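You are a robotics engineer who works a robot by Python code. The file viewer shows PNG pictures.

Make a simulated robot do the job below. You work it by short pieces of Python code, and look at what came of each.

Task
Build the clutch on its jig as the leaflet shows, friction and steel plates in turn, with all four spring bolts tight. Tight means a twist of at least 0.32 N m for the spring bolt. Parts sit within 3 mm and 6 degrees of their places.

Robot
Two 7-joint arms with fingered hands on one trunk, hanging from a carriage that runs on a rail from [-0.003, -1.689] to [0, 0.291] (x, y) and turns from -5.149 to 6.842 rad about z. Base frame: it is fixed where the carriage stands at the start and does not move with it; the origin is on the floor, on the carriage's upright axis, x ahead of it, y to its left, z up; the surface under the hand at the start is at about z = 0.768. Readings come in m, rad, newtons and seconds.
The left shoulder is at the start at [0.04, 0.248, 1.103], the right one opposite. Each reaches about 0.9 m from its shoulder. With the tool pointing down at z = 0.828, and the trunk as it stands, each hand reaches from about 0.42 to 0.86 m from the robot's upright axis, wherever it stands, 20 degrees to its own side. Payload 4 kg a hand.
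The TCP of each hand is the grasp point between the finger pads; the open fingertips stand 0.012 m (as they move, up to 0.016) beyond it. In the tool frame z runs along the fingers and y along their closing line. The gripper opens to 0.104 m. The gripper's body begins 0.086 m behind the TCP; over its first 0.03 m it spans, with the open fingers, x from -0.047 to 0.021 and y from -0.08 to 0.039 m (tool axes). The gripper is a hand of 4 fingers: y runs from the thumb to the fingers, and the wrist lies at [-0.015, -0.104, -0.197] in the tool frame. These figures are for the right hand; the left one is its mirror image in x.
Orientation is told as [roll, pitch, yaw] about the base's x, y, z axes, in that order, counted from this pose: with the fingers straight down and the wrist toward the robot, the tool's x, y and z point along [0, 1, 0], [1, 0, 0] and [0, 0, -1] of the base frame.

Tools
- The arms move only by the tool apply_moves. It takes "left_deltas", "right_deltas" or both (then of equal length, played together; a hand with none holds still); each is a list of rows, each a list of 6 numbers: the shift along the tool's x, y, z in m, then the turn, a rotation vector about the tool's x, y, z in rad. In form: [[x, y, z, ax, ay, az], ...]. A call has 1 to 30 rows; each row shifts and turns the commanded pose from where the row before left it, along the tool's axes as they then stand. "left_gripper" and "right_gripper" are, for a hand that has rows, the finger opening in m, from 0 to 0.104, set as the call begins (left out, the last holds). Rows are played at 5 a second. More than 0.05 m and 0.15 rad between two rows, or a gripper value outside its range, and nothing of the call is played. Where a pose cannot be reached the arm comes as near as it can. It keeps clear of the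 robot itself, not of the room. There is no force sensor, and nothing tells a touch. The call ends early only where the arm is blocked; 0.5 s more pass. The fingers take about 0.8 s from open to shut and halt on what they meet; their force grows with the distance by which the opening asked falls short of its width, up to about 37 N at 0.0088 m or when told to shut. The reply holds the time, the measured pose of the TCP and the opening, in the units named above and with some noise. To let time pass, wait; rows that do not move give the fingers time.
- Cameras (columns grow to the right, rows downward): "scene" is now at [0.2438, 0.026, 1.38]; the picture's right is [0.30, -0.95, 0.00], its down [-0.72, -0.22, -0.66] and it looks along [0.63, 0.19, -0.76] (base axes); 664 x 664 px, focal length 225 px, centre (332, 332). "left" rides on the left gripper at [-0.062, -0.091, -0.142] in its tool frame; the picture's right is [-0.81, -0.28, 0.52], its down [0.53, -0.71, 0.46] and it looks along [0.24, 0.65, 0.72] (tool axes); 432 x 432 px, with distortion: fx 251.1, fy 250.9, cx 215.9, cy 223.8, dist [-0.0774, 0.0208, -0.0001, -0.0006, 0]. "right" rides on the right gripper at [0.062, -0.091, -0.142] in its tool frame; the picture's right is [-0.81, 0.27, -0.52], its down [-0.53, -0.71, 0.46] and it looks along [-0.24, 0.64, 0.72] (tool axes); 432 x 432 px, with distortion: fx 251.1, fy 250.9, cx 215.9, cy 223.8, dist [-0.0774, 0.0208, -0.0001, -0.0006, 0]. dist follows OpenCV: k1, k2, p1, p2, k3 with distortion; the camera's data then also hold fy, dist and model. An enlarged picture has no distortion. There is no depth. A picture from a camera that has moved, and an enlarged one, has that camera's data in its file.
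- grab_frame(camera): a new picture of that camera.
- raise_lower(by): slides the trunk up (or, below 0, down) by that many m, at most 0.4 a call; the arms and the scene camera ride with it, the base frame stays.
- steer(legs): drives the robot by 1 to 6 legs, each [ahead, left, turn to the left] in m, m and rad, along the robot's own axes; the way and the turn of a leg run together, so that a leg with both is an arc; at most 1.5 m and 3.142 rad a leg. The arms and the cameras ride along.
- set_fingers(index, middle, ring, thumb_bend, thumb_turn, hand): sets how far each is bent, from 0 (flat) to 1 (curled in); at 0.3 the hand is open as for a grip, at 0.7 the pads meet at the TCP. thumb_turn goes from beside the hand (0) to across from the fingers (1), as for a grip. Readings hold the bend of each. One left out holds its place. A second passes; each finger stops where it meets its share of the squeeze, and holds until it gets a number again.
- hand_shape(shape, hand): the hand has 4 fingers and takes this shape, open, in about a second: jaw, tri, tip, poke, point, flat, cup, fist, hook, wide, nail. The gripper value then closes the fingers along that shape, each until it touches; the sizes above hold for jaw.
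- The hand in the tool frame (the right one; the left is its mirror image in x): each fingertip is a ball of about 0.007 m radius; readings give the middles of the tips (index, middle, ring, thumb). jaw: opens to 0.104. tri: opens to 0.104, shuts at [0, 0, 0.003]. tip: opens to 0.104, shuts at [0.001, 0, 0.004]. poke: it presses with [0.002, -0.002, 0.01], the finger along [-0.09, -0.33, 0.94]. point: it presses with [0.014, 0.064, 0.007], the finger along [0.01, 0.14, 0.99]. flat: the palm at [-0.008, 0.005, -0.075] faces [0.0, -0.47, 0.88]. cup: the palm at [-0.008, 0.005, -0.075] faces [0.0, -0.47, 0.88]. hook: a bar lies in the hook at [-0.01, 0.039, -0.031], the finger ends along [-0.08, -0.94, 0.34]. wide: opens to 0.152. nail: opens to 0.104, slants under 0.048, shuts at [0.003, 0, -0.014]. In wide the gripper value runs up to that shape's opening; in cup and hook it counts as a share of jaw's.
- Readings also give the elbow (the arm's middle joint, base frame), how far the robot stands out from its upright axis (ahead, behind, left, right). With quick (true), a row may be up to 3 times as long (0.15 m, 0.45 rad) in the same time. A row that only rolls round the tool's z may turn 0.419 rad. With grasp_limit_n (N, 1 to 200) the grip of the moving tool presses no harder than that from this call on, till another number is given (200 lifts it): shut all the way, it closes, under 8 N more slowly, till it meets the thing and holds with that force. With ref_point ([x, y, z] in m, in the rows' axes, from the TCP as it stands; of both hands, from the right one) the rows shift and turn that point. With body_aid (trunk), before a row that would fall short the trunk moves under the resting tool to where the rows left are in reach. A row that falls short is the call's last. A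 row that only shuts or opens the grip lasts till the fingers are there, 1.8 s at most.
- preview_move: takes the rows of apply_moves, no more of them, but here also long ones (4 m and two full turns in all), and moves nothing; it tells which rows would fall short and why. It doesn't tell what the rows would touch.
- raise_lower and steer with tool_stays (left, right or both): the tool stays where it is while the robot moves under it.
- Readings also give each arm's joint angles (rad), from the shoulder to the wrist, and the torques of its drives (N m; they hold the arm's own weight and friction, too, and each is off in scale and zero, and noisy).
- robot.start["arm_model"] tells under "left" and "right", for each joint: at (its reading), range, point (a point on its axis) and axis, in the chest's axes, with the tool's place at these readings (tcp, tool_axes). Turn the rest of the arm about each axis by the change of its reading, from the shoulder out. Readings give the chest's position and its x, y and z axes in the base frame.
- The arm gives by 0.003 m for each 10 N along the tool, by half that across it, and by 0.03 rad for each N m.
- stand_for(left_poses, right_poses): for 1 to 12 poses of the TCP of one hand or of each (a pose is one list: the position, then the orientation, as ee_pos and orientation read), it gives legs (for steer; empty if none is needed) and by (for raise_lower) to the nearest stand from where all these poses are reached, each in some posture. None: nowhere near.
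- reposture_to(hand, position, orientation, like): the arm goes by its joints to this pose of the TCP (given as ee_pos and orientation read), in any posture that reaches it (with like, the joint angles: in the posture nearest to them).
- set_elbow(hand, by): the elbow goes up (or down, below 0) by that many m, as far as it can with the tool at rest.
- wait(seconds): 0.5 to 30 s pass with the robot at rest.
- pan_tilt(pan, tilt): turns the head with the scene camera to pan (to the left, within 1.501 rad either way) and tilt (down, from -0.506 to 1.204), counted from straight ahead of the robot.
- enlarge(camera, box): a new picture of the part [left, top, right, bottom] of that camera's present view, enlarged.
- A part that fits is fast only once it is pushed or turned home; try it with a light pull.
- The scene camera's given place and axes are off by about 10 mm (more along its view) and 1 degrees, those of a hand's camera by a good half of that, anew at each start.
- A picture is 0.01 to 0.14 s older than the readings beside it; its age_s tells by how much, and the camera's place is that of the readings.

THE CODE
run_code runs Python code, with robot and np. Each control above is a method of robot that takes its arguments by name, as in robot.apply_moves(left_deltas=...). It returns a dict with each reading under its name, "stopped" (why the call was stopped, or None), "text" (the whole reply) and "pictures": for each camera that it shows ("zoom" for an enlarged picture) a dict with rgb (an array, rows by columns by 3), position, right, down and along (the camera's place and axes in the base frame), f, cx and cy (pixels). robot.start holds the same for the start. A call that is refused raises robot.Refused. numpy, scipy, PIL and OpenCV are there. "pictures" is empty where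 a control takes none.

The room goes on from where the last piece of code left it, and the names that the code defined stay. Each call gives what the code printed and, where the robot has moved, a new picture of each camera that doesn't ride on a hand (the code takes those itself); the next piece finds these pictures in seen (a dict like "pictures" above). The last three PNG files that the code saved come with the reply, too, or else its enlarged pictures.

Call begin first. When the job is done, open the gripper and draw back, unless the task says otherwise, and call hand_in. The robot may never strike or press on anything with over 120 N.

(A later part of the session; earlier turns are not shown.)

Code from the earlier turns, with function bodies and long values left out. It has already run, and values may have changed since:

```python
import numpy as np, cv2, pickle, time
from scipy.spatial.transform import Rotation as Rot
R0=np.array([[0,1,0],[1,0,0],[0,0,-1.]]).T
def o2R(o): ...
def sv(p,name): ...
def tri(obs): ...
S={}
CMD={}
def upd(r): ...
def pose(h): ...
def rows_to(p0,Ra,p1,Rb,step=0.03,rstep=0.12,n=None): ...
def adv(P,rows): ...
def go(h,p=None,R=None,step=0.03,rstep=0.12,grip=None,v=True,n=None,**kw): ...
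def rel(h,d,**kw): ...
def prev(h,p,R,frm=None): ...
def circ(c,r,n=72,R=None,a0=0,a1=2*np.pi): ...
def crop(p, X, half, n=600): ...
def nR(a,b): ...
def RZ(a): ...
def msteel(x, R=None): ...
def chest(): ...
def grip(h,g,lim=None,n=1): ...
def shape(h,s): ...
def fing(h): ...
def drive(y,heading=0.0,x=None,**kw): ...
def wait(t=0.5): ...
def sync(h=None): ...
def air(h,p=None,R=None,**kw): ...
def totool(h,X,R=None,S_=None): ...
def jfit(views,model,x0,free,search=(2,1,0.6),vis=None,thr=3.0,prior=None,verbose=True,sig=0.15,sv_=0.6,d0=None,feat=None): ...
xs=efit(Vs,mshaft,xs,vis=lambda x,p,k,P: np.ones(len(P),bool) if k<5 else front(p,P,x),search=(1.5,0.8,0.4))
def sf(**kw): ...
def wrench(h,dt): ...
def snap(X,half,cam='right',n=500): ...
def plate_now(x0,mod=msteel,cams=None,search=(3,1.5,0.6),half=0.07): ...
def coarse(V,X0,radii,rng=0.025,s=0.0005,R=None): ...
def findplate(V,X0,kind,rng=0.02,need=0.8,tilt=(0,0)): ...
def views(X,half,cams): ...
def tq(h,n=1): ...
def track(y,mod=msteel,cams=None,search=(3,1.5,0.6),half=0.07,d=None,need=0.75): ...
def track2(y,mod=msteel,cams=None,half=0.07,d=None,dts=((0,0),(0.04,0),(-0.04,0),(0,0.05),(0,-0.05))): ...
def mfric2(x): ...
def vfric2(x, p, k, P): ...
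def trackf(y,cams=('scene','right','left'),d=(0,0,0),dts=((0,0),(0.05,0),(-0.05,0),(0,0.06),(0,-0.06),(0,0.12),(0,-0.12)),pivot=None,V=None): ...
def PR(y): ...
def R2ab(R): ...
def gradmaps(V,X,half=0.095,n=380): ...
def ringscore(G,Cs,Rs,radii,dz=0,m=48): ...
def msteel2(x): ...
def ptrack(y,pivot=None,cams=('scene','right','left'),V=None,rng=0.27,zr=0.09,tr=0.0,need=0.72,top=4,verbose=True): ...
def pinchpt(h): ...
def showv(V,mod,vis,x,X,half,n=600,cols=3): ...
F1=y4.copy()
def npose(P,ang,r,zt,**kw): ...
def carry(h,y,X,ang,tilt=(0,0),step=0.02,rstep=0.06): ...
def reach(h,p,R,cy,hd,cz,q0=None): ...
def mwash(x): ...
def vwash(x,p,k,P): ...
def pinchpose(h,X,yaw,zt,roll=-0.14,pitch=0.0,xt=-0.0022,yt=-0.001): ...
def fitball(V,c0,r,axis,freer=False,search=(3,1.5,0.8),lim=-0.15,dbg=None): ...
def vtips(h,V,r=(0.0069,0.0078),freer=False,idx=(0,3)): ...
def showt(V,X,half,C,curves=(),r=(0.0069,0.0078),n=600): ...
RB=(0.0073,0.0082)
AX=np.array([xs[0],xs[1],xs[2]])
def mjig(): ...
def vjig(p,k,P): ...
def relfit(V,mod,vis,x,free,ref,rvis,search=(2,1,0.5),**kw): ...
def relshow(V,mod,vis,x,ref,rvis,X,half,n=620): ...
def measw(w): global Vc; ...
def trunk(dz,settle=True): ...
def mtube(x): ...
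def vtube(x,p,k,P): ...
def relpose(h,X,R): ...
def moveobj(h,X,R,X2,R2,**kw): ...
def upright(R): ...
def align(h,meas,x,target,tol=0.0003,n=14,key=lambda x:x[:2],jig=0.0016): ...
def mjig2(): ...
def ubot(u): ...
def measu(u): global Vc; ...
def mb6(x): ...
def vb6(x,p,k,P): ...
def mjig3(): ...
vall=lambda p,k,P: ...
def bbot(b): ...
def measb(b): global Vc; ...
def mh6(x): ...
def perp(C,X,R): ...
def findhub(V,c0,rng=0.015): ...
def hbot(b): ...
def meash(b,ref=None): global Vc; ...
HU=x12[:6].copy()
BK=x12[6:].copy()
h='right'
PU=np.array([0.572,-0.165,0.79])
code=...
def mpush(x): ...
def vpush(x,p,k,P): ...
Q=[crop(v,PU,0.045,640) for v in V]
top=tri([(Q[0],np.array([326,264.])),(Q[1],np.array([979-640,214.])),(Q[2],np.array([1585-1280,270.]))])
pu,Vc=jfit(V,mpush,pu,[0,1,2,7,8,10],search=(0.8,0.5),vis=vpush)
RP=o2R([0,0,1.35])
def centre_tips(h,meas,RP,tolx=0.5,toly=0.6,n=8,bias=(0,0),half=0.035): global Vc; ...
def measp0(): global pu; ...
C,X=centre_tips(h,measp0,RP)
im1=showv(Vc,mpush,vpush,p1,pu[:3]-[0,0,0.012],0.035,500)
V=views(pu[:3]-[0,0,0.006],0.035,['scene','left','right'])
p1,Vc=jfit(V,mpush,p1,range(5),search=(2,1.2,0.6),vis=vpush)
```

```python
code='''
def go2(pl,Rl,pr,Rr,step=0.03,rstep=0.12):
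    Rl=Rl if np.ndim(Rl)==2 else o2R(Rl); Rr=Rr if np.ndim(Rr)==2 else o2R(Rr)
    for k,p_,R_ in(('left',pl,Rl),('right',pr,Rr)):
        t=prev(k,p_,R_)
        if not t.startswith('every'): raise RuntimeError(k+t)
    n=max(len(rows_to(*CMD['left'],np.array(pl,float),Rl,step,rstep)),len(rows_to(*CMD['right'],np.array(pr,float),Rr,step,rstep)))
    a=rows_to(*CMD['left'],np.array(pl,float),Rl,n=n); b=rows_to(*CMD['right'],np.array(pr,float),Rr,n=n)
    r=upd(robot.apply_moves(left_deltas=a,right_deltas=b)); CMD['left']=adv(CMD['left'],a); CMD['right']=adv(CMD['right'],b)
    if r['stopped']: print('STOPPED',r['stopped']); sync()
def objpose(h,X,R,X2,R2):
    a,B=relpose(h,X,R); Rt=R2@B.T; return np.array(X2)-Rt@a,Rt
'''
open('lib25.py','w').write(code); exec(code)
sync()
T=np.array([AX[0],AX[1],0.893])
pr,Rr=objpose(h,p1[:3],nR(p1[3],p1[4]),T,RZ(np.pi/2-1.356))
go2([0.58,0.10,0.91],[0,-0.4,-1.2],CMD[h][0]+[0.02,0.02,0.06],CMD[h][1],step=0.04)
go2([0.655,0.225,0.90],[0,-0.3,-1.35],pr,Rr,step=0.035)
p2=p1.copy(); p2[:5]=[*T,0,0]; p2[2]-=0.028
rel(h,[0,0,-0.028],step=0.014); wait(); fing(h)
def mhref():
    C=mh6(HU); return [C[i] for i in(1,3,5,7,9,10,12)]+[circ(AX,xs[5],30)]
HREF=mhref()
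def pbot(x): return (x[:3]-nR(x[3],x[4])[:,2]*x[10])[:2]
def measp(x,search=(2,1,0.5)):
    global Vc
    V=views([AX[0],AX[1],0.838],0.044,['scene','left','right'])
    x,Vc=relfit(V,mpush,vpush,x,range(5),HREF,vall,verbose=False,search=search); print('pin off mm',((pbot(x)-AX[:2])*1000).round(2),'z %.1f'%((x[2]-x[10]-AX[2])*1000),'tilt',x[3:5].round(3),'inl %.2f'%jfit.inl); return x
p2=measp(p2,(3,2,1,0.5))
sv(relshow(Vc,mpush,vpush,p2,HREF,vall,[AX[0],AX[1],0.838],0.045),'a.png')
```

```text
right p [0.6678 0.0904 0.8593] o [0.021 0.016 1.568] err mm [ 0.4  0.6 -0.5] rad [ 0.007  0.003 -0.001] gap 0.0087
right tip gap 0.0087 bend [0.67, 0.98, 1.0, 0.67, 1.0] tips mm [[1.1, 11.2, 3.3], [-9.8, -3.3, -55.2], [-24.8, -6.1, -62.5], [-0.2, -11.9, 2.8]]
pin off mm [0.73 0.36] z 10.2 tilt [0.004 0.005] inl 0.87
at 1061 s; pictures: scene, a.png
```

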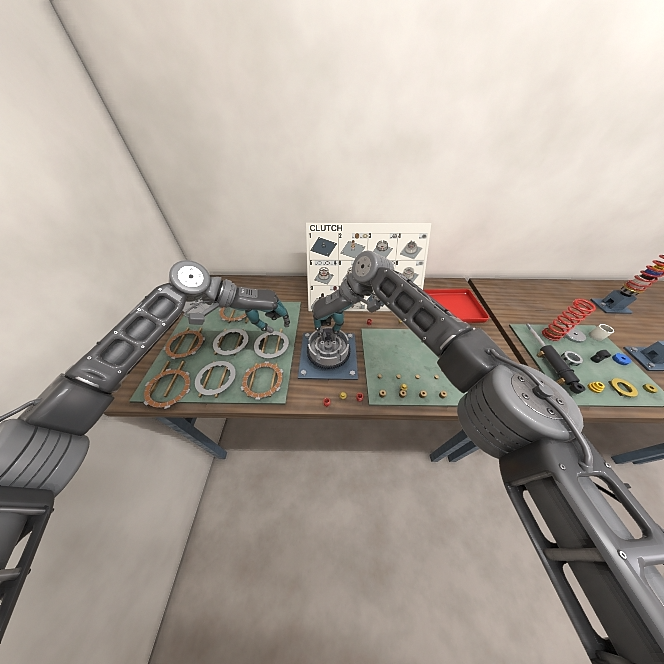

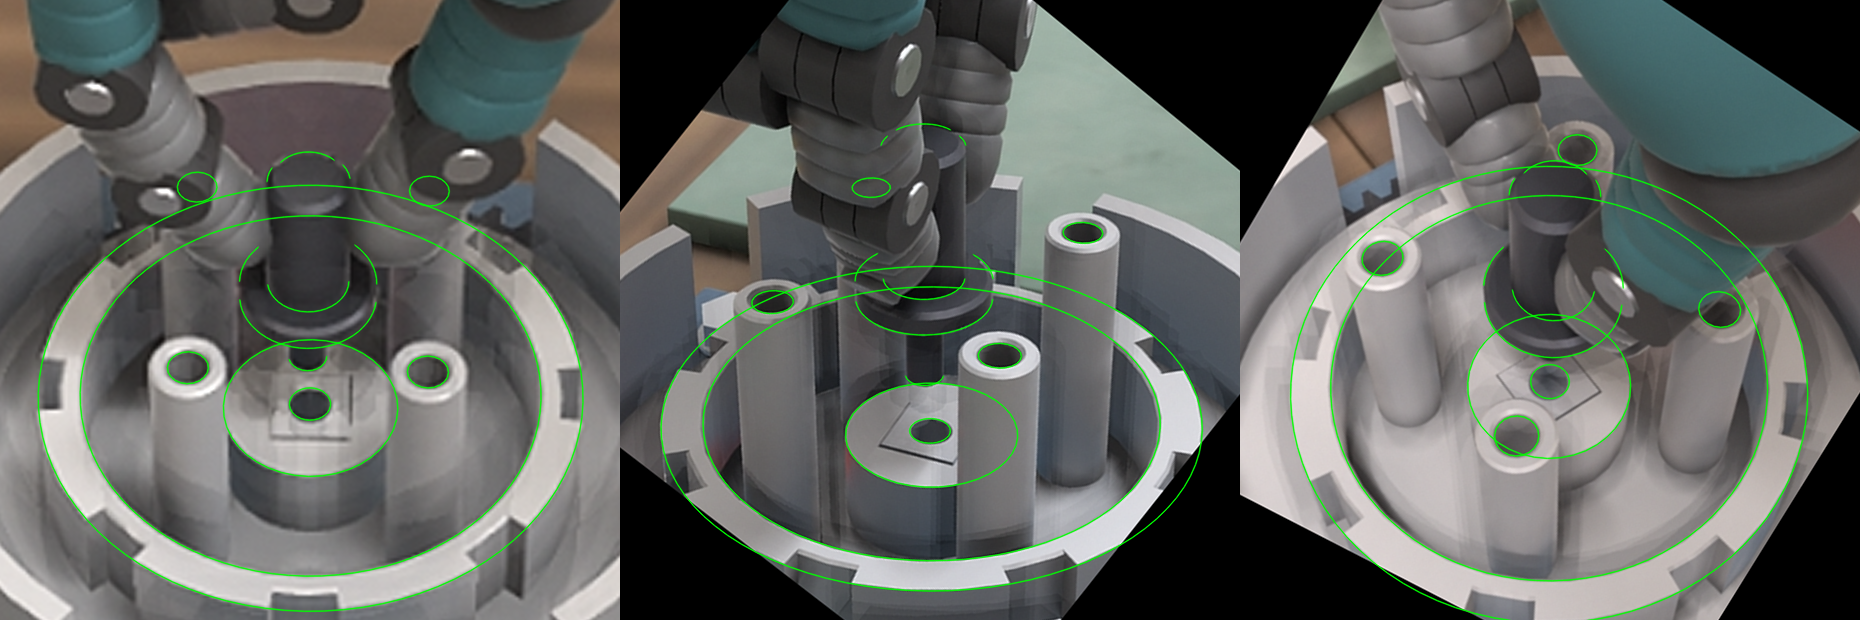

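```python
rel(h,[-0.0006,-0.0003,-0.005],v=False); wait(); p2[:3]+=[-0.0006,-0.0003,-0.005]; p2=measp(p2)
p2=align(h,measp,p2,AX,tol=0.00028,key=pbot,jig=0.0015)
t0=tq(h,2)
for z in(0.001,-0.002,-0.005,-0.008):
    dz=z-(p2[2]-p2[10]-AX[2]); trunk(dz); p2[2]+=dz; p2=measp(p2); F=wrench(h,tq(h,1)-t0)[:3]; print(F)
    if F[2]>1.5 or np.abs(p2[3:5]).max()>0.08: break
sv(relshow(Vc,mpush,vpush,p2,[],vall,[AX[0],AX[1],0.838],0.045),'a.png'); fing(h)
```

```text
pin off mm [-0.36  0.34] z 4.9 tilt [0.002 0.002] inl 0.83
pin off mm [ 0.28 -0.51] z 6.2 tilt [0.001 0.001] inl 0.83
pin off mm [ 0.18 -0.51] z 5.0 tilt [0.002 0.001] inl 0.85
pin off mm [ 0.16 -0.47] z 6.3 tilt [0.001 0.002] inl 0.85
pin off mm [ 0.04 -0.49] z 5.0 tilt [0.003 0.003] inl 0.84
pin off mm [ 0.05 -0.38] z 6.3 tilt [0.002 0.002] inl 0.86
pin off mm [-0.01  0.52] z 5.0 tilt [0.003 0.002] inl 0.84
pin off mm [-0.04  0.67] z 6.9 tilt [ 0.005 -0.001] inl 0.86
pin off mm [-0.19  0.64] z 5.2 tilt [0.003 0.005] inl 0.83
pin off mm [0.75 0.25] z 6.4 tilt [0.003 0.001] inl 0.85
pin off mm [-0.41  0.39] z 5.2 tilt [0.002 0.004] inl 0.84
pin off mm [0.22 0.21] z 6.4 tilt [ 0.005 -0.001] inl 0.84
pin off mm [ 0.09 -0.96] z 5.1 tilt [0.001 0.003] inl 0.86
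pin off mm [0.06 0.03] z 6.9 tilt [0.004 0.001] inl 0.83
aligned after 13 e mm [0.06 0.03]
pin off mm [-0.12 -0.05] z 0.8 tilt [0.001 0.007] inl 0.82
[-0.1223  0.1863 -0.5081]
pin off mm [ 0.5  -0.69] z -1.9 tilt [-0.018 -0.022] inl 0.81
[-0.0253  0.0643 -0.2089]
pin off mm [-0.14 -0.41] z -5.1 tilt [-0.008  0.011] inl 0.81
[-0.0123  0.1215 -0.1345]
pin off mm [ 0.03 -0.31] z -7.6 tilt [-0.003  0.002] inl 0.81
[-0.083   0.3438 -0.1191]
right tip gap 0.0087 bend [0.67, 0.98, 1.0, 0.67, 1.0] tips mm [[1.1, 11.2, 3.3], [-9.8, -3.3, -55.2], [-24.8, -6.1, -62.5], [-0.2, -11.9, 2.8]]
at 1084 s; pictures: scene, a.png
```

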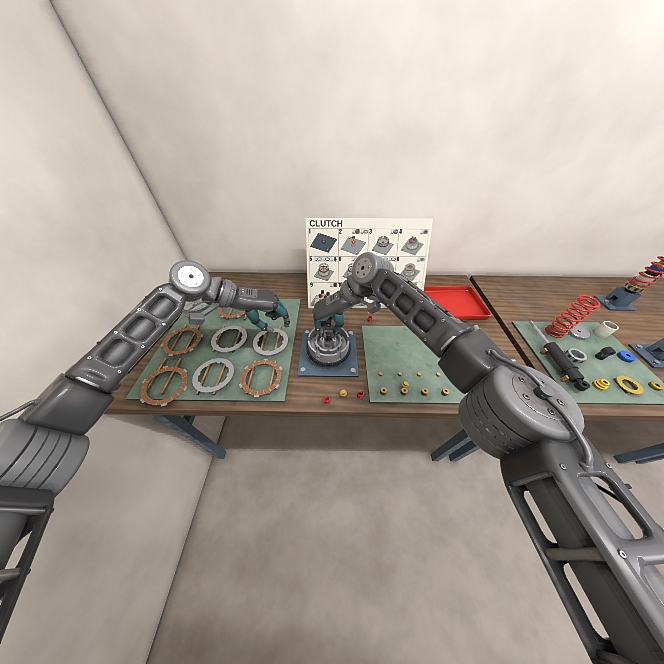

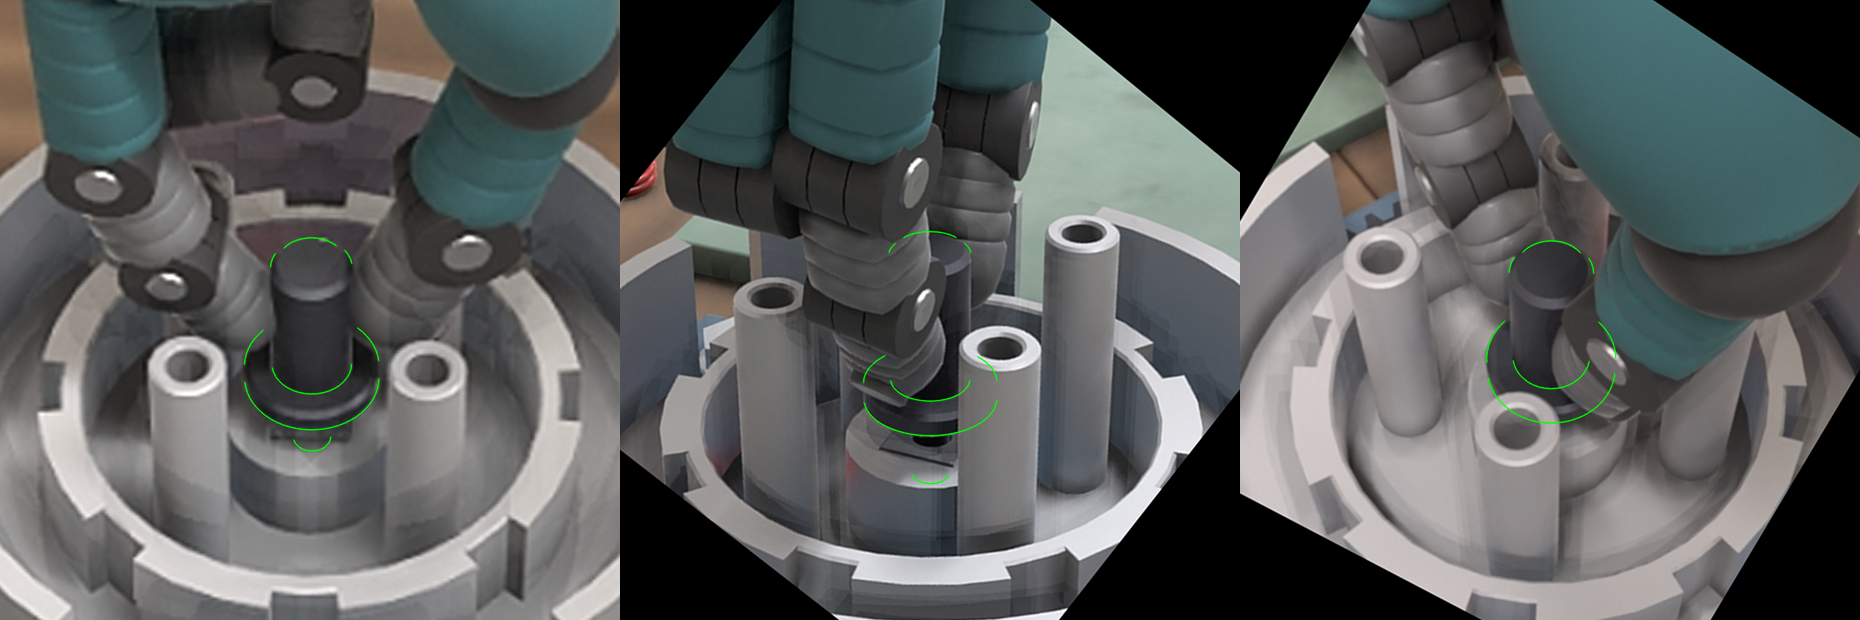

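```python
trunk(-0.003); print(wrench(h,tq(h,1)-t0)[:3])
grip(h,0.022,200); wait(); trunk(0.03); sync()
air(h,[0.66,0.06,0.90],[0,0,1.5],v=False); air(h,[0.655,-0.045,0.895],[0,-0.3,1.35]); wait()
p2[:5]=[AX[0],AX[1],AX[2]+0.026,0,0]; p2=measp(p2); print(p2[:3])
sv(relshow(Vc,mpush,vpush,p2,[],vall,[AX[0],AX[1],0.83],0.045),'a.png'); print(S['chest position'])
```

```text
[0.064  0.1084 0.0834]
right p [ 0.6554 -0.0451  0.8955] o [-0.006 -0.299  1.351] err mm [ 0.4 -0.1  0.5] rad [-0.002 -0.005 -0.001] gap 0.0217
pin off mm [-0.49 -0.39] z -13.6 tilt [-0.003  0.016] inl 0.85
[0.6657 0.0888 0.8421]
[-0.0004, 0.0808, 1.0805]
at 1091 s; pictures: scene, a.png
```

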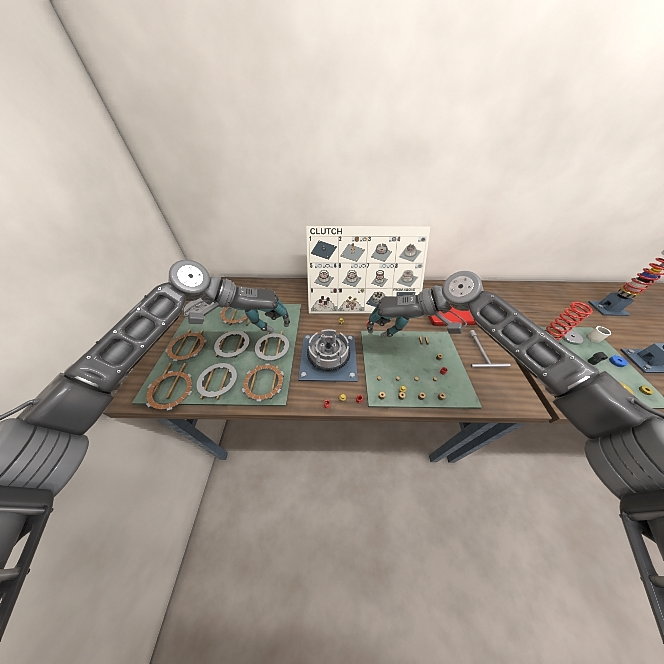

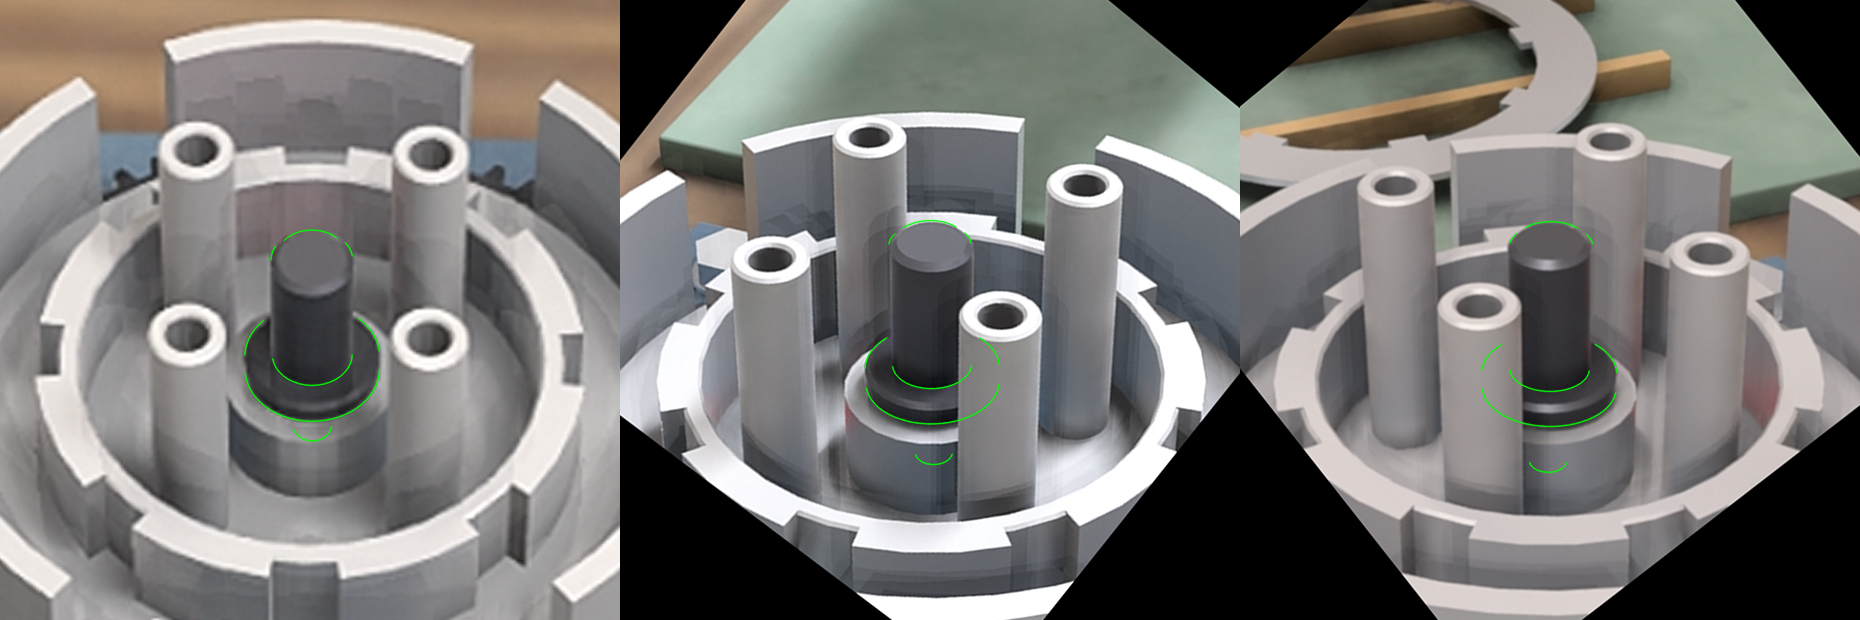

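```python
PUS=p2.copy()
code='''
import io,contextlib
def quiet(f,*a,**k):
    with contextlib.redirect_stdout(io.StringIO()): return f(*a,**k)
def hoverplate(P,ang,cams=('scene','right','left'),roll=-0.14,pitch=0.0,tolx=0.8,toly=1.2):
    """hover the open left nail pinch over plate P at its tab/tooth ang; returns the plate and the drop still needed"""
    global Vc
    fr=len(P)==11; r=0.0515 if fr else 0.0462; zt=-0.011 if fr else -0.0098
    X=lambda P:P[:3]+PR(P)@RZ(-P[5])@np.array([r*np.cos(ang),r*np.sin(ang),0])
    yaw=(ang+2*np.pi)%(2*np.pi)-np.pi
    pp,RR=pinchpose('left',X(P),yaw,zt,roll=roll,pitch=pitch,xt=-0.001,yt=-0.0005)
    air('left',pp+[0,0,0.05],RR,grip=0.029,v=False); air('left',pp+[0,0,0.012],RR,v=False); wait()
    u=np.array([np.cos(yaw),np.sin(yaw),0]); w=np.array([-u[1],u[0],0]); B=[]
    for it in range(5):
        P=ptrack(P,None,cams=cams,rng=0,zr=0,tr=0.003 if it==0 else 0,verbose=False); Vc=ptrack.V
        C=quiet(vtips,'left',Vc,RB); m=C.mean(0)-X(P); e=np.array([m@w-0.001,m@u+0.0005]); print('tips off mm',(e*1000).round(1),'dz',((C[:,2]-X(P)[2])*1000).round(1),'inl %.2f'%jfit.inl)
        if (abs(e[0])*1000<tolx and abs(e[1])*1000<toly) or it==4: break
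        B.append(CMD['left'][0]-w*e[0]-u*e[1]); t=np.mean(B,0); t[2]=CMD['left'][0][2]+0.0015*(-1)**it
        go('left',t,None,v=False); wait()
    hoverplate.im=showt(Vc,X(P),0.05,C,[],RB,n=520)
    return P,m[2]-(0.0035 if fr else 0.0046)
def liftplate(P,drop,lim=12,cams=('scene','right','left')):
    trunk(-drop); grip('left',0,lim); wait(1.5); fing('left')
    if S['left_finger_gap']<0.005: raise RuntimeError('missed')
    trunk(0.022); wait(2.5); fing('left')
    P=P.copy(); P[2]+=0.022
    return ptrack(P,pinchpt('left'),cams=cams,rng=0.24)
'''
open('lib26.py','w').write(code); exec(code)
h='left'; shape(h,'nail'); grip(h,0.029,200)
trunk(-0.015)
air('right',[0.56,0.0,0.885],[0,-0.5,1.2],v=False); air('right',[0.53,0.125,0.865],[0,-0.5,1.2],v=False)
P,drop=hoverplate(F1,F1[5]+np.pi); print(P[:6],drop); sv(hoverplate.im,'a.png')
```

```text
tips off mm [-1.5 -0.3] dz [14.5 15.4] inl 0.90
tips off mm [-0.3  0.8] dz [16.6 17.5] inl 0.88
[ 0.5659  0.2738  0.7792  0.0004  0.0016 -0.0061] 0.013528692107259436
at 1104 s; pictures: scene, a.png
```

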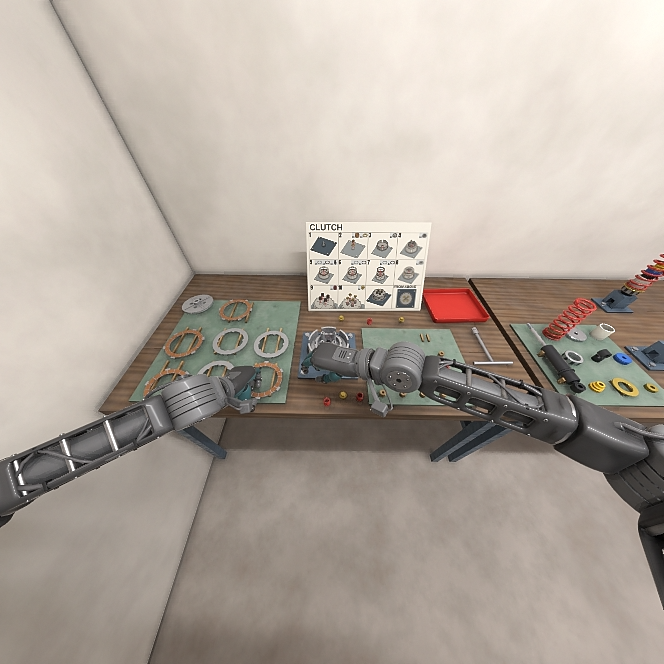

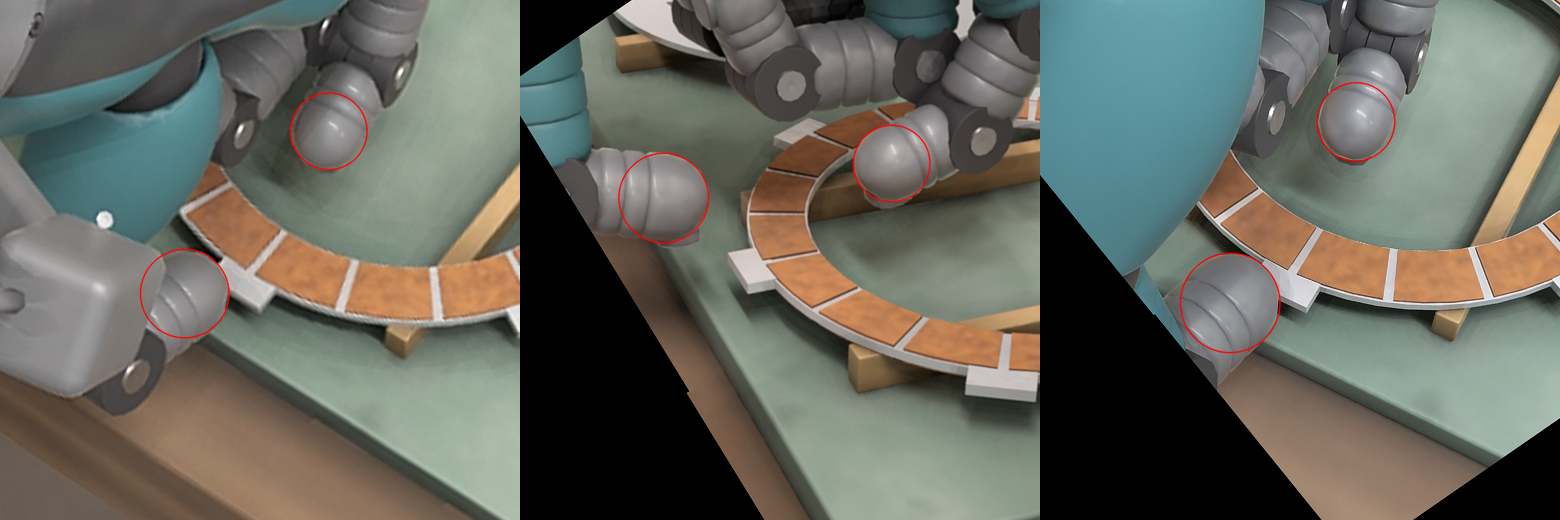

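```python
y=liftplate(P,drop); sv(ptrack.im,'a.png')
a,B_=totool(h,y[:3],PR(y)); print(a*1000,Rot.from_matrix(B_@R0).as_rotvec())
```

```text
left nail gap 0.009 bend [0.74, 1.0, 1.0, 0.5, 1.0] tips mm [[-4.1, 9.8, -13.3], [7.4, -1.8, -58.0], [25.4, -3.9, -66.5], [-2.3, -15.4, -14.2]]
left nail gap 0.0089 bend [0.74, 1.0, 1.0, 0.5, 1.0] tips mm [[-4.1, 9.8, -13.3], [7.4, -1.8, -58.0], [25.4, -3.9, -66.5], [-3.2, -14.7, -13.9]]
jfit [ 0.5636  0.2721  0.8079  0.0048 -0.1495 -0.0221] n [215, 251, 185] med 0.102 inl 0.80 D [[-0.0, -0.2, 0.0], [-0.4, 0.4, 0.3], [0.6, 0.4, -0.4]]
[ -6.3113  49.8428 -17.3481] [-0.1484  0.1419  0.0221]
at 1113 s; pictures: scene, a.png
```

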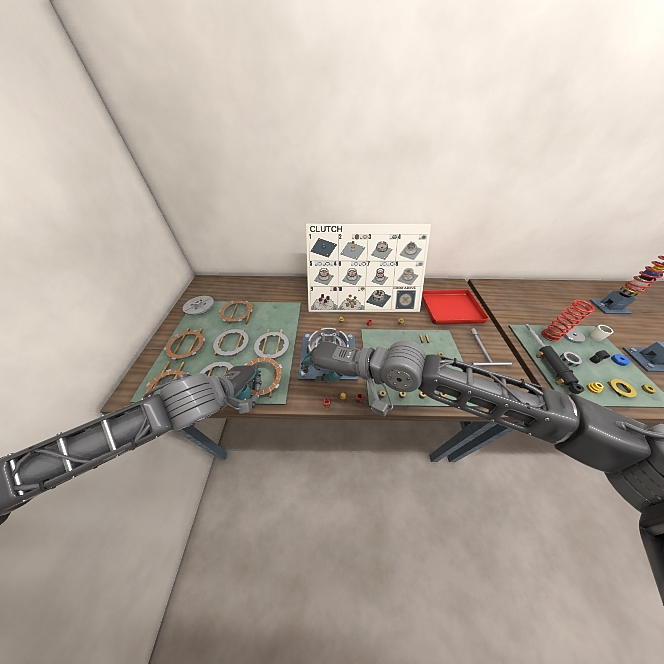

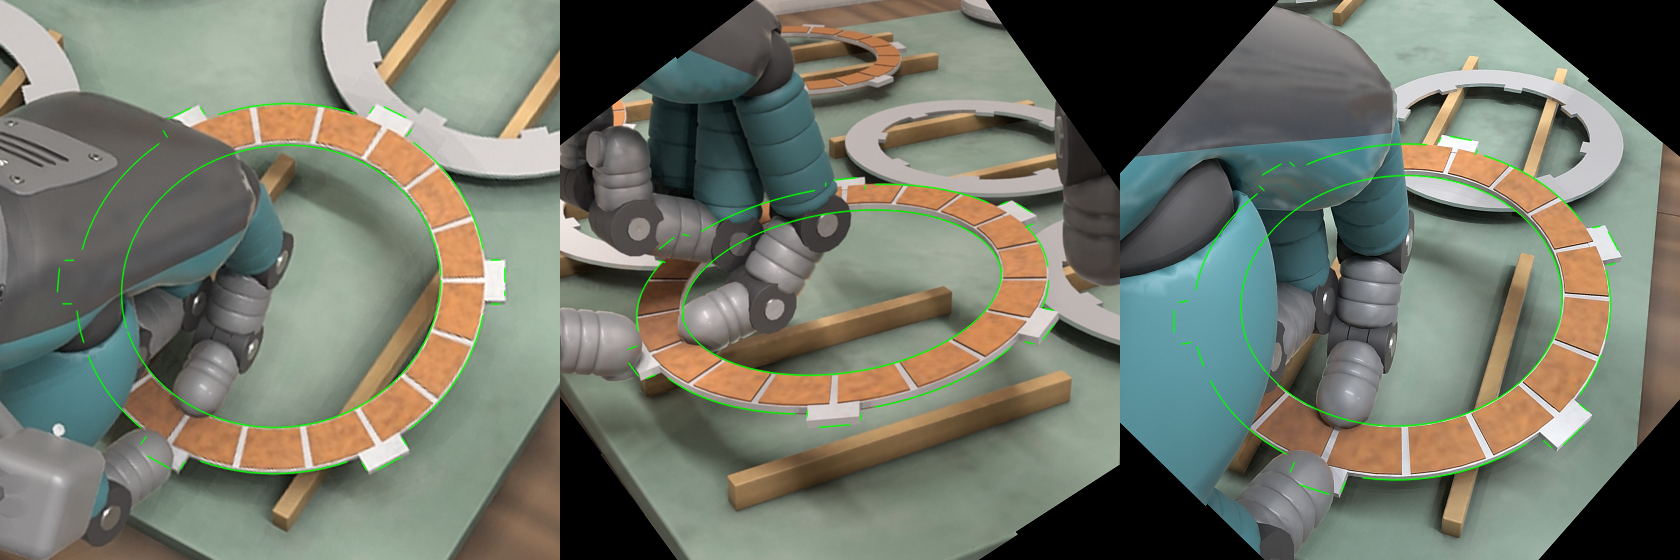

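```python
Q=[crop(v,y[:3],0.075,560) for v in ptrack.V]
pts={'iPIP':[(285,255),(264,222),(288,240)],'iDIP':[(252,347),(213,309),(276,349)],'mPIP':[(197,302),(178,243),(205,302)],'mDIP':[None,(78,229),(157,358)]}
for k,uv in pts.items():
    X,res=tri([(q,np.array(u_,float)) for q,u_ in zip(Q,uv) if u_ is not None])
    print(k,'tool',(totool(h,X)[0]*1000).round(1),'plate',(PR(y).T@(X-y[:3])*1000).round(1),res.round(1))
C=vtips(h,ptrack.V,RB); print(((C-y[:3])@PR(y)*1000).round(1))
sv(crop(ptrack.V[1],pinchpt(h)+[0.012,0,0.012],0.04,900),'a.png')
```

```text
iPIP tool [-13.2  44.  -36.6] plate [-2.7 -4.1 20.7] [1.3 0.9 0.4]
iDIP tool [-12.   27.3 -16.1] plate [-22.3  -6.1   3. ] [0.9 0.1 1. ]
mPIP tool [  2.3  25.2 -30.6] plate [-22.7  10.1  15.5] [0.3 0.1 0.3]
mDIP tool [ -1.   -2.3 -41.1] plate [-48.3   8.   30.3] [0.1 0.1]
tip 0 [0.5251 0.273  0.8052] d tool mm [-1.3  1.5 -1.4] r 0.0073 inl 0.71
tip 3 [0.4998 0.275  0.8036] d tool mm [-0.3  0.7  0.6] r 0.0082 inl 0.77
[[-38.5   0.1   3. ]
 [-63.8   1.5   5.2]]
at 1113 s; pictures: a.png
```

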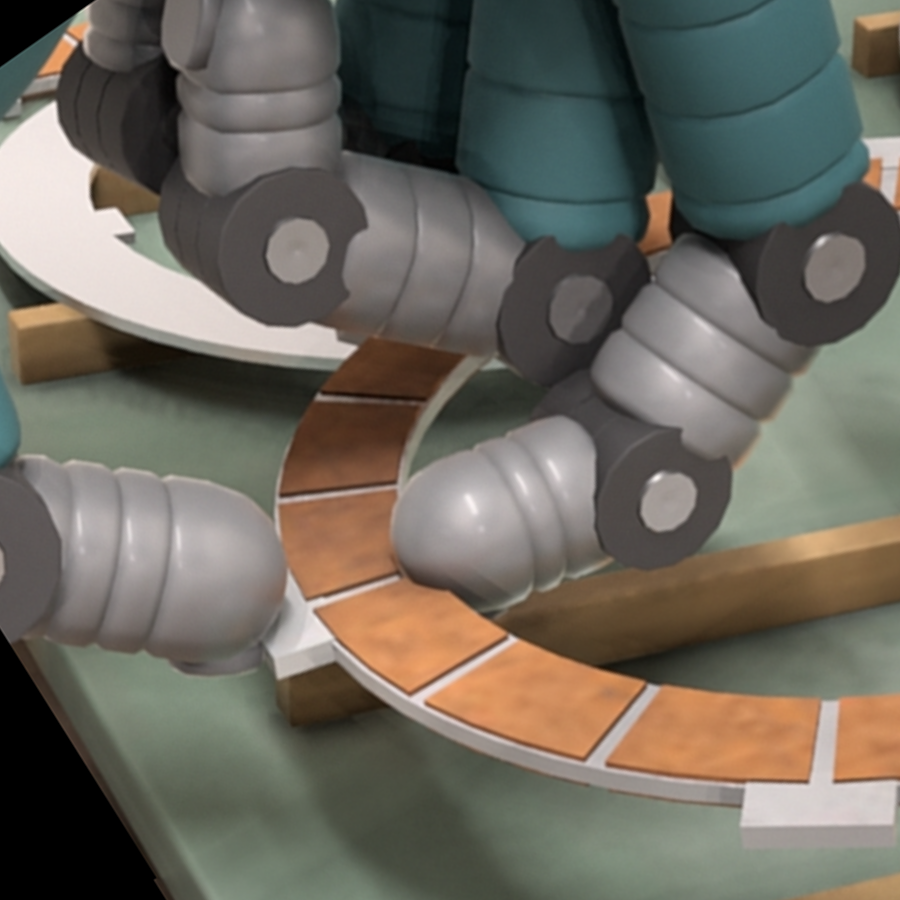

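```python
code='''
HC=None
def stackfit(y,V,search=(2,1,0.6),free=range(6),bfree=True):
    global BK,Vc
    fr=len(y)==11; mod,vis=(mfric2,vfric2) if fr else (msteel,None); n=len(y); m=len(mod(y)); C=mh6(HU); H=[C[i] for i in(1,3,5,7,9,10)]
    M=lambda z:mod(z[:n])+mb6(z[n:])[1:]+H
    W=lambda z,p,k,P:vis(z[:n],p,k,P) if (k<m and vis) else np.ones(len(P),bool)
    z,Vc=jfit(V,M,np.r_[y,BK],list(free)+([n,n+1,n+5] if bfree else []),search=search,vis=W,sv_=1.0,verbose=False); BK=z[n:].copy(); y=z[:n]
    per=np.pi/3 if fr else np.pi/4; ref=BK if fr else HU
    stackfit.da=(y[5]-ref[5]+per/2)%per-per/2
    c=y[:3]-PR(y)[:,2]*(0.0013 if fr else 0.0006)
    print('plate-hub mm',((c[:2]-HU[:2])*1000).round(2),'-basket',((c[:2]-BK[:2])*1000).round(2),'z %.4f'%y[2],'tilt',y[3:5].round(3),'dang %.3f'%stackfit.da,'bk ang %.1f'%np.degrees(BK[5]),'inl %.2f'%jfit.inl)
    return y
def meass(y,search=(2,1,0.6),cams=('scene','left','right')):
    V=views([AX[0],AX[1],(y[2]+0.825)/2],0.07,cams); return stackfit(y,V,search)
def showp(y,half=0.075,n=620,ov=True):
    fr=len(y)==11; mod,vis=(mfric2,vfric2) if fr else (msteel,None)
    return showv(Vc,mod if ov else (lambda z:[]),vis,y,[AX[0],AX[1],0.828],half,n)
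def pmid(y): return (y[:3]-PR(y)[:,2]*(0.0013 if len(y)==11 else 0.0006))[:2]
def putp(y,X,tilt,ang,**kw):
    R2=nR(*tilt)@RZ(ang); moveobj('left',y[:3],PR(y),X,R2,**kw); z=y.copy(); z[:3]=X; z[3:6]=[*tilt,ang]; return z
OBS=([0.615,-0.03,0.895],[0,-0.35,1.05])
'''
open('lib27.py','w').write(code); exec(code)
sync()
air('right',[0.56,0.0,0.895],[0,-0.45,1.15],v=False); air('right',*OBS,v=False)
y=putp(y,[0.575,0.265,0.87],(0,0),-0.2,step=0.02,rstep=0.08)
angF=BK[5]+np.pi/3-np.pi
y=putp(y,[0.63,0.20,0.875],(0,0),-1.0,step=0.02,rstep=0.08)
y=putp(y,[BK[0],BK[1],0.868],(0.05,0),angF,step=0.02,rstep=0.08)
y=putp(y,[BK[0],BK[1],0.852],(0.2,0),angF,step=0.008,rstep=0.06); wait(); fing(h)
y=ptrack(y,pinchpt(h),rng=0.09,zr=0.03); y=stackfit(y,ptrack.V); sv(showp(y),'a.png'); print(S['left_joint angles'])
```

```text
left p [0.5245 0.2772 0.8601] o [-0.14   0.153 -0.187] err mm [-0.2 -1.3  0.5] rad [0.002 0.003 0.001] gap 0.0083
left p [0.6046 0.2449 0.8649] o [-0.142  0.148 -0.99 ] err mm [ 0.  -0.6  0.3] rad [-0.002 -0.    -0.001] gap 0.0082
left p [0.6666 0.1409 0.8608] o [-0.137  0.2   -1.544] err mm [-1.4  0.1  0.6] rad [ 0.001 -0.003  0.003] gap 0.0082
Traceback (most recent call last):
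  File "code149", line 31, in <module>
    y=putp(y,[BK[0],BK[1],0.852],(0.2,0),angF,step=0.008,rstep=0.06); wait(); fing(h)
RuntimeError: left hand would fall short: row 1 (row 1: the arm is stretched; short by 0.006 m and 0.105 rad; no clear posture reaches the last pose from here; it does with the tool turned by [0.017, -0.489, -0.175] rad about the base axes; with body_aid the robot looks for a place from which the rows are in reach)
left fingertips at the last pose, as now bent (base frame): [[0.665, 0.128, 0.861], [0.683, 0.125, 0.906], [0.701, 0.125, 0.912], [0.667, 0.15, 0.87]]
at 1122 s; pictures: scene
```

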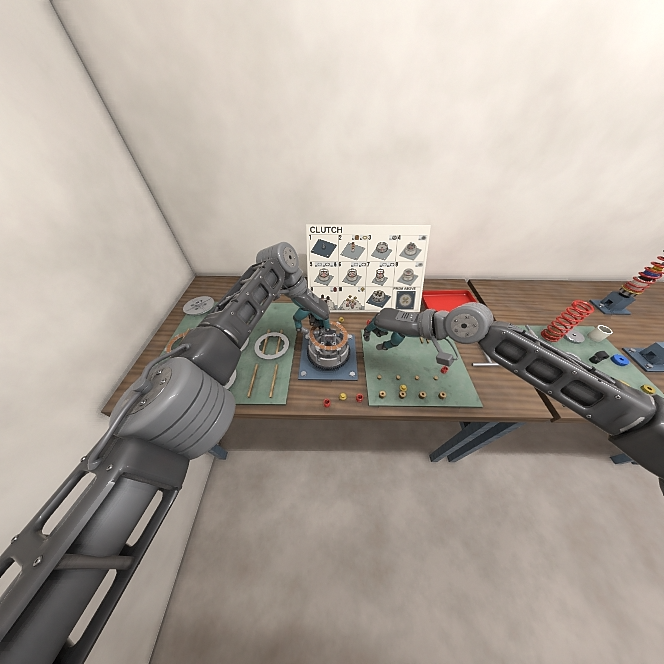

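```python
a_,B_=totool(h,y[:3],PR(y))
drive(chest()[0][1],-0.3,tool_stays='both'); upd(robot.pan_tilt(pan=0.4,tilt=0.85))
y=putp(y,[BK[0],BK[1],0.852],(0.2,0),angF,step=0.008,rstep=0.06); wait(); fing(h)
y=ptrack(y,pinchpt(h),rng=0.09,zr=0.03); y=stackfit(y,ptrack.V); sv(showp(y),'a.png'); print(S['left_joint angles'],S['left_elbow'])
```

```text
chest [0.0002, 0.0812, 1.0773] hd -0.301 elbows [0.4193, 0.4012, 1.0216] [0.2326, -0.3477, 1.03]
left p [0.6678 0.1414 0.8528] o [-0.142  0.345 -1.541] err mm [1.3 1.1 0.7] rad [-0.     0.004  0.002] gap 0.0084
left nail gap 0.0084 bend [0.74, 1.0, 1.0, 0.5, 1.0] tips mm [[-3.9, 10.9, -13.7], [8.1, -2.4, -57.9], [25.2, -5.1, -64.9], [-3.0, -14.5, -15.1]]
jfit [ 0.6666  0.0884  0.8472  0.2738  0.0217 -1.5697] n [255, 239, 186] med 0.127 inl 0.79 D [[0.1, -0.3, 0.0], [-0.4, 1.5, -0.1], [-0.1, -0.4, -0.0]]
plate-hub mm [ 0.38 -0.3 ] -basket [0.31 0.38] z 0.8478 tilt [0.273 0.024] dang -0.009 bk ang 30.7 inl 0.81
[1.358, 0.62, -1.19, 1.086, 1.597, -1.585, -0.737] [0.4221, 0.3818, 1.0275]
at 1129 s; pictures: scene, a.png
```

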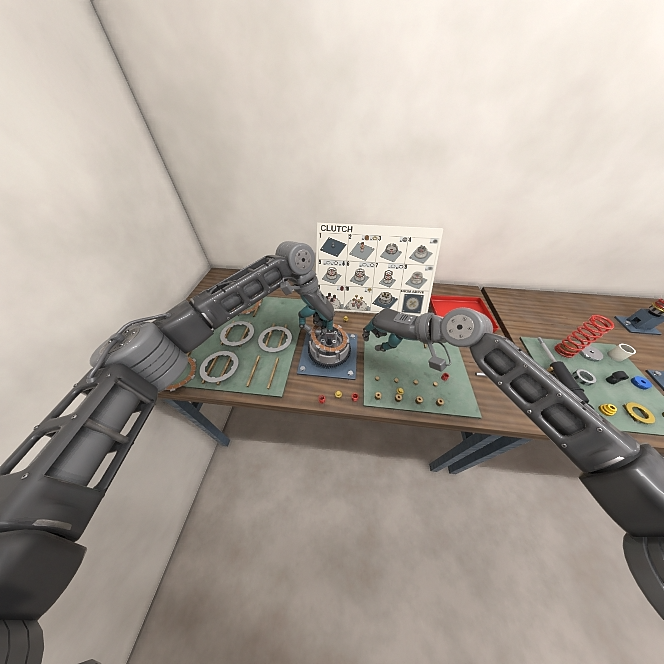

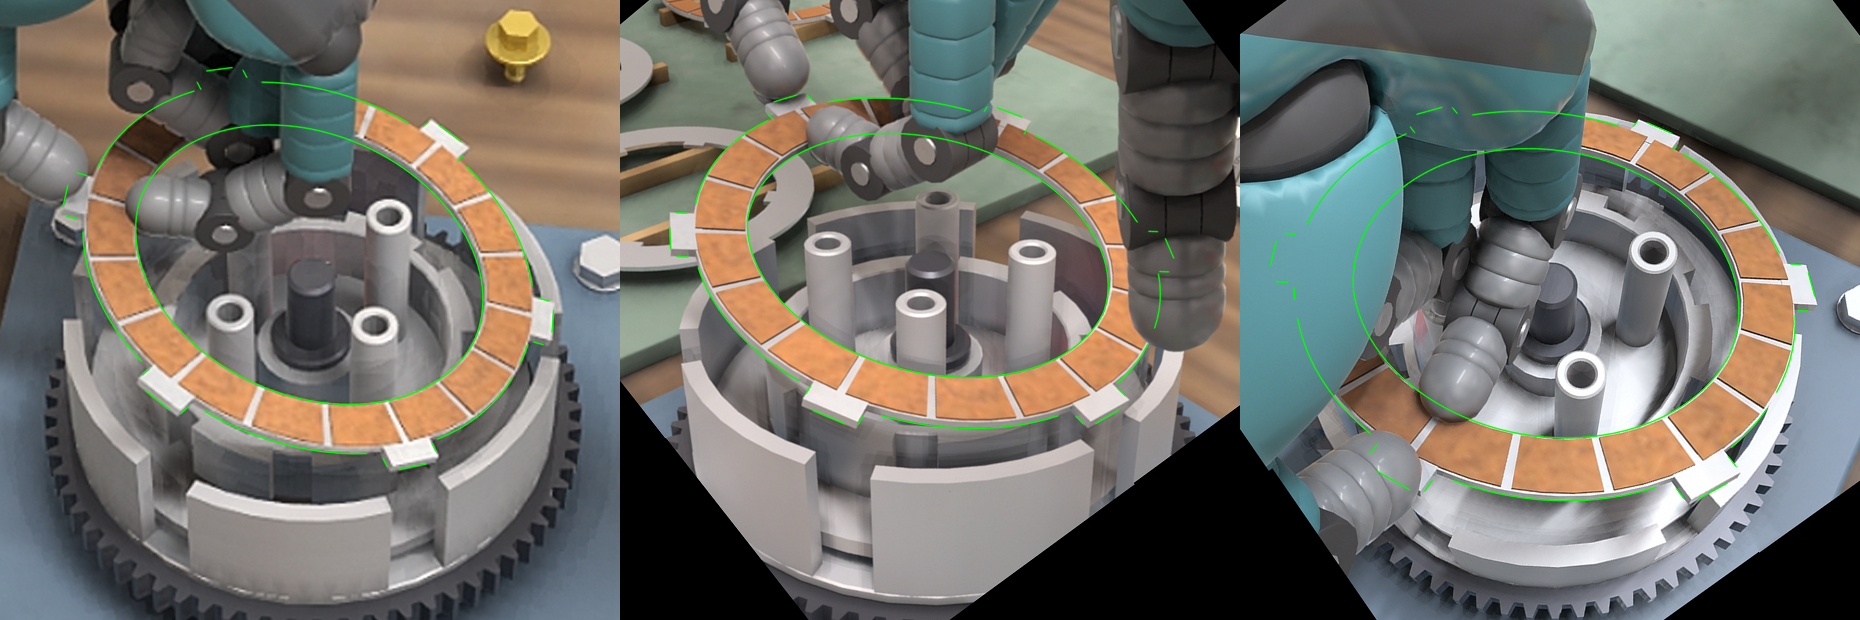

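```python
code='''
def knuckles():
    p,R=pose('left'); W=lambda v:p+R@np.array(v)/1000
    m=W([9.8,25.2,-30.6]); a=W([-4.5,27.3,-16.1]); b=W([-5.5,44,-36.6])
    rim=circ([AX[0],AX[1],0.8421],0.005,24); t=np.clip(((rim-a)@(b-a))/((b-a)@(b-a)),0,1); d=np.linalg.norm(rim-a-t[:,None]*(b-a),axis=1).min()-0.0075
    nail=W([-3,9,-5.5])
    return np.array([m[2]-0.0075-0.8455,d,nail[2]-0.8197])*1000
def tuneplate(y,z,tilt,off,tol=0.0004,ref=None):
    fr=len(y)==11
    for it in range(3):
        ref=BK if fr else HU
        if it and abs(stackfit.da)<0.006 and abs(y[3]-tilt)<0.025 and abs(y[4])<0.012: break
        c=np.array([ref[0]+off[0],ref[1]+off[1]]); c=c+nR(tilt,0)[:2,2]*(0.0013 if fr else 0.0006)
        y=putp(y,[*c,z+0.0015*(it%2)],(tilt,0),y[5]-stackfit.da,step=0.008,rstep=0.06,v=False); wait(); y=meass(y,(3,1.5,0.6))
    ref=BK if fr else HU
    return align('left',meass,y,ref[:2]+off,tol=tol,key=pmid,jig=0.0015,n=10)
'''
open('lib28.py','w').write(code); exec(code)
y=tuneplate(y,0.843,0.18,np.array([0,-0.0005])); print(knuckles()); sv(showp(y),'a.png'); fing(h)
```

```text
plate-hub mm [-0.43 -1.98] -basket [-0.56 -1.33] z 0.8423 tilt [ 0.183 -0.001] dang -0.003 bk ang 30.6 inl 0.78
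plate-hub mm [0.12 0.26] -basket [0.04 0.9 ] z 0.8438 tilt [ 0.183 -0.001] dang -0.003 bk ang 30.6 inl 0.77
plate-hub mm [ 0.22 -0.74] -basket [ 0.08 -0.15] z 0.8427 tilt [ 0.183 -0.001] dang -0.003 bk ang 30.6 inl 0.78
plate-hub mm [ 0.16 -0.78] -basket [ 0.04 -0.11] z 0.8436 tilt [ 0.183 -0.   ] dang -0.003 bk ang 30.7 inl 0.80
aligned after 3 e mm [0.03 0.37]
[14.1732 12.0663 28.7086]
left nail gap 0.0084 bend [0.74, 1.0, 1.0, 0.5, 1.0] tips mm [[-2.8, 10.6, -12.7], [8.1, -2.4, -57.9], [25.2, -5.1, -64.9], [-3.0, -14.5, -15.1]]
at 1134 s; pictures: scene, a.png
```

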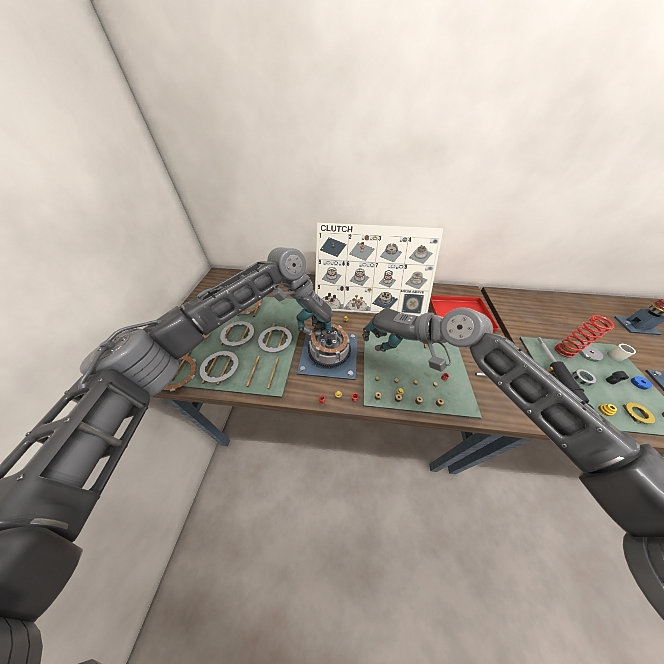

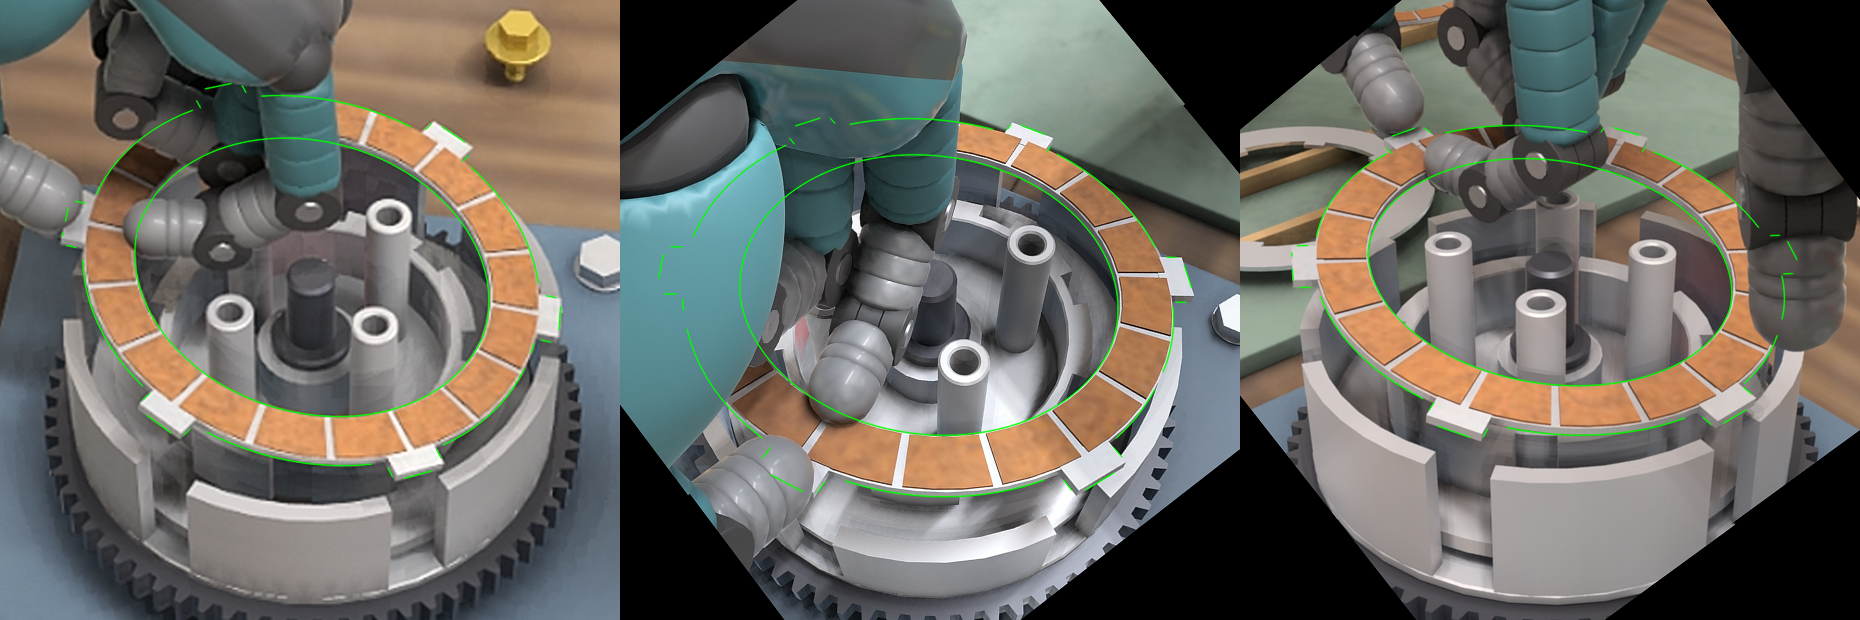

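```python
t0=tq(h,2)
for dz in(-0.007,-0.004,-0.002):
    trunk(dz); y[2]+=dz; y=meass(y); F=wrench(h,tq(h,1)-t0)[:3]; print(F,knuckles())
    if F[2]>1.2 or abs(y[3]-0.183)>0.04 or abs(y[4])>0.04: break
sv(showp(y,ov=False),'a.png')
```

```text
plate-hub mm [ 0.41 -0.99] -basket [ 0.25 -0.39] z 0.8369 tilt [ 0.184 -0.   ] dang -0.002 bk ang 30.6 inl 0.80
[-0.2762  0.1678  0.4178] [ 7.2732  6.4172 21.8086]
plate-hub mm [ 0.23 -0.95] -basket [ 0.16 -0.43] z 0.8325 tilt [0.182 0.   ] dang -0.004 bk ang 30.6 inl 0.79
[ 0.0614  0.3798 -0.0256] [ 1.0732  1.4334 15.6086]
plate-hub mm [-0.14 -1.42] -basket [ 0.06 -0.5 ] z 0.8319 tilt [0.169 0.007] dang -0.009 bk ang 30.7 inl 0.72
[ 0.3399 -0.34    2.427 ] [ 0.0176  0.3605 14.5165]
at 1140 s; pictures: scene, a.png
```

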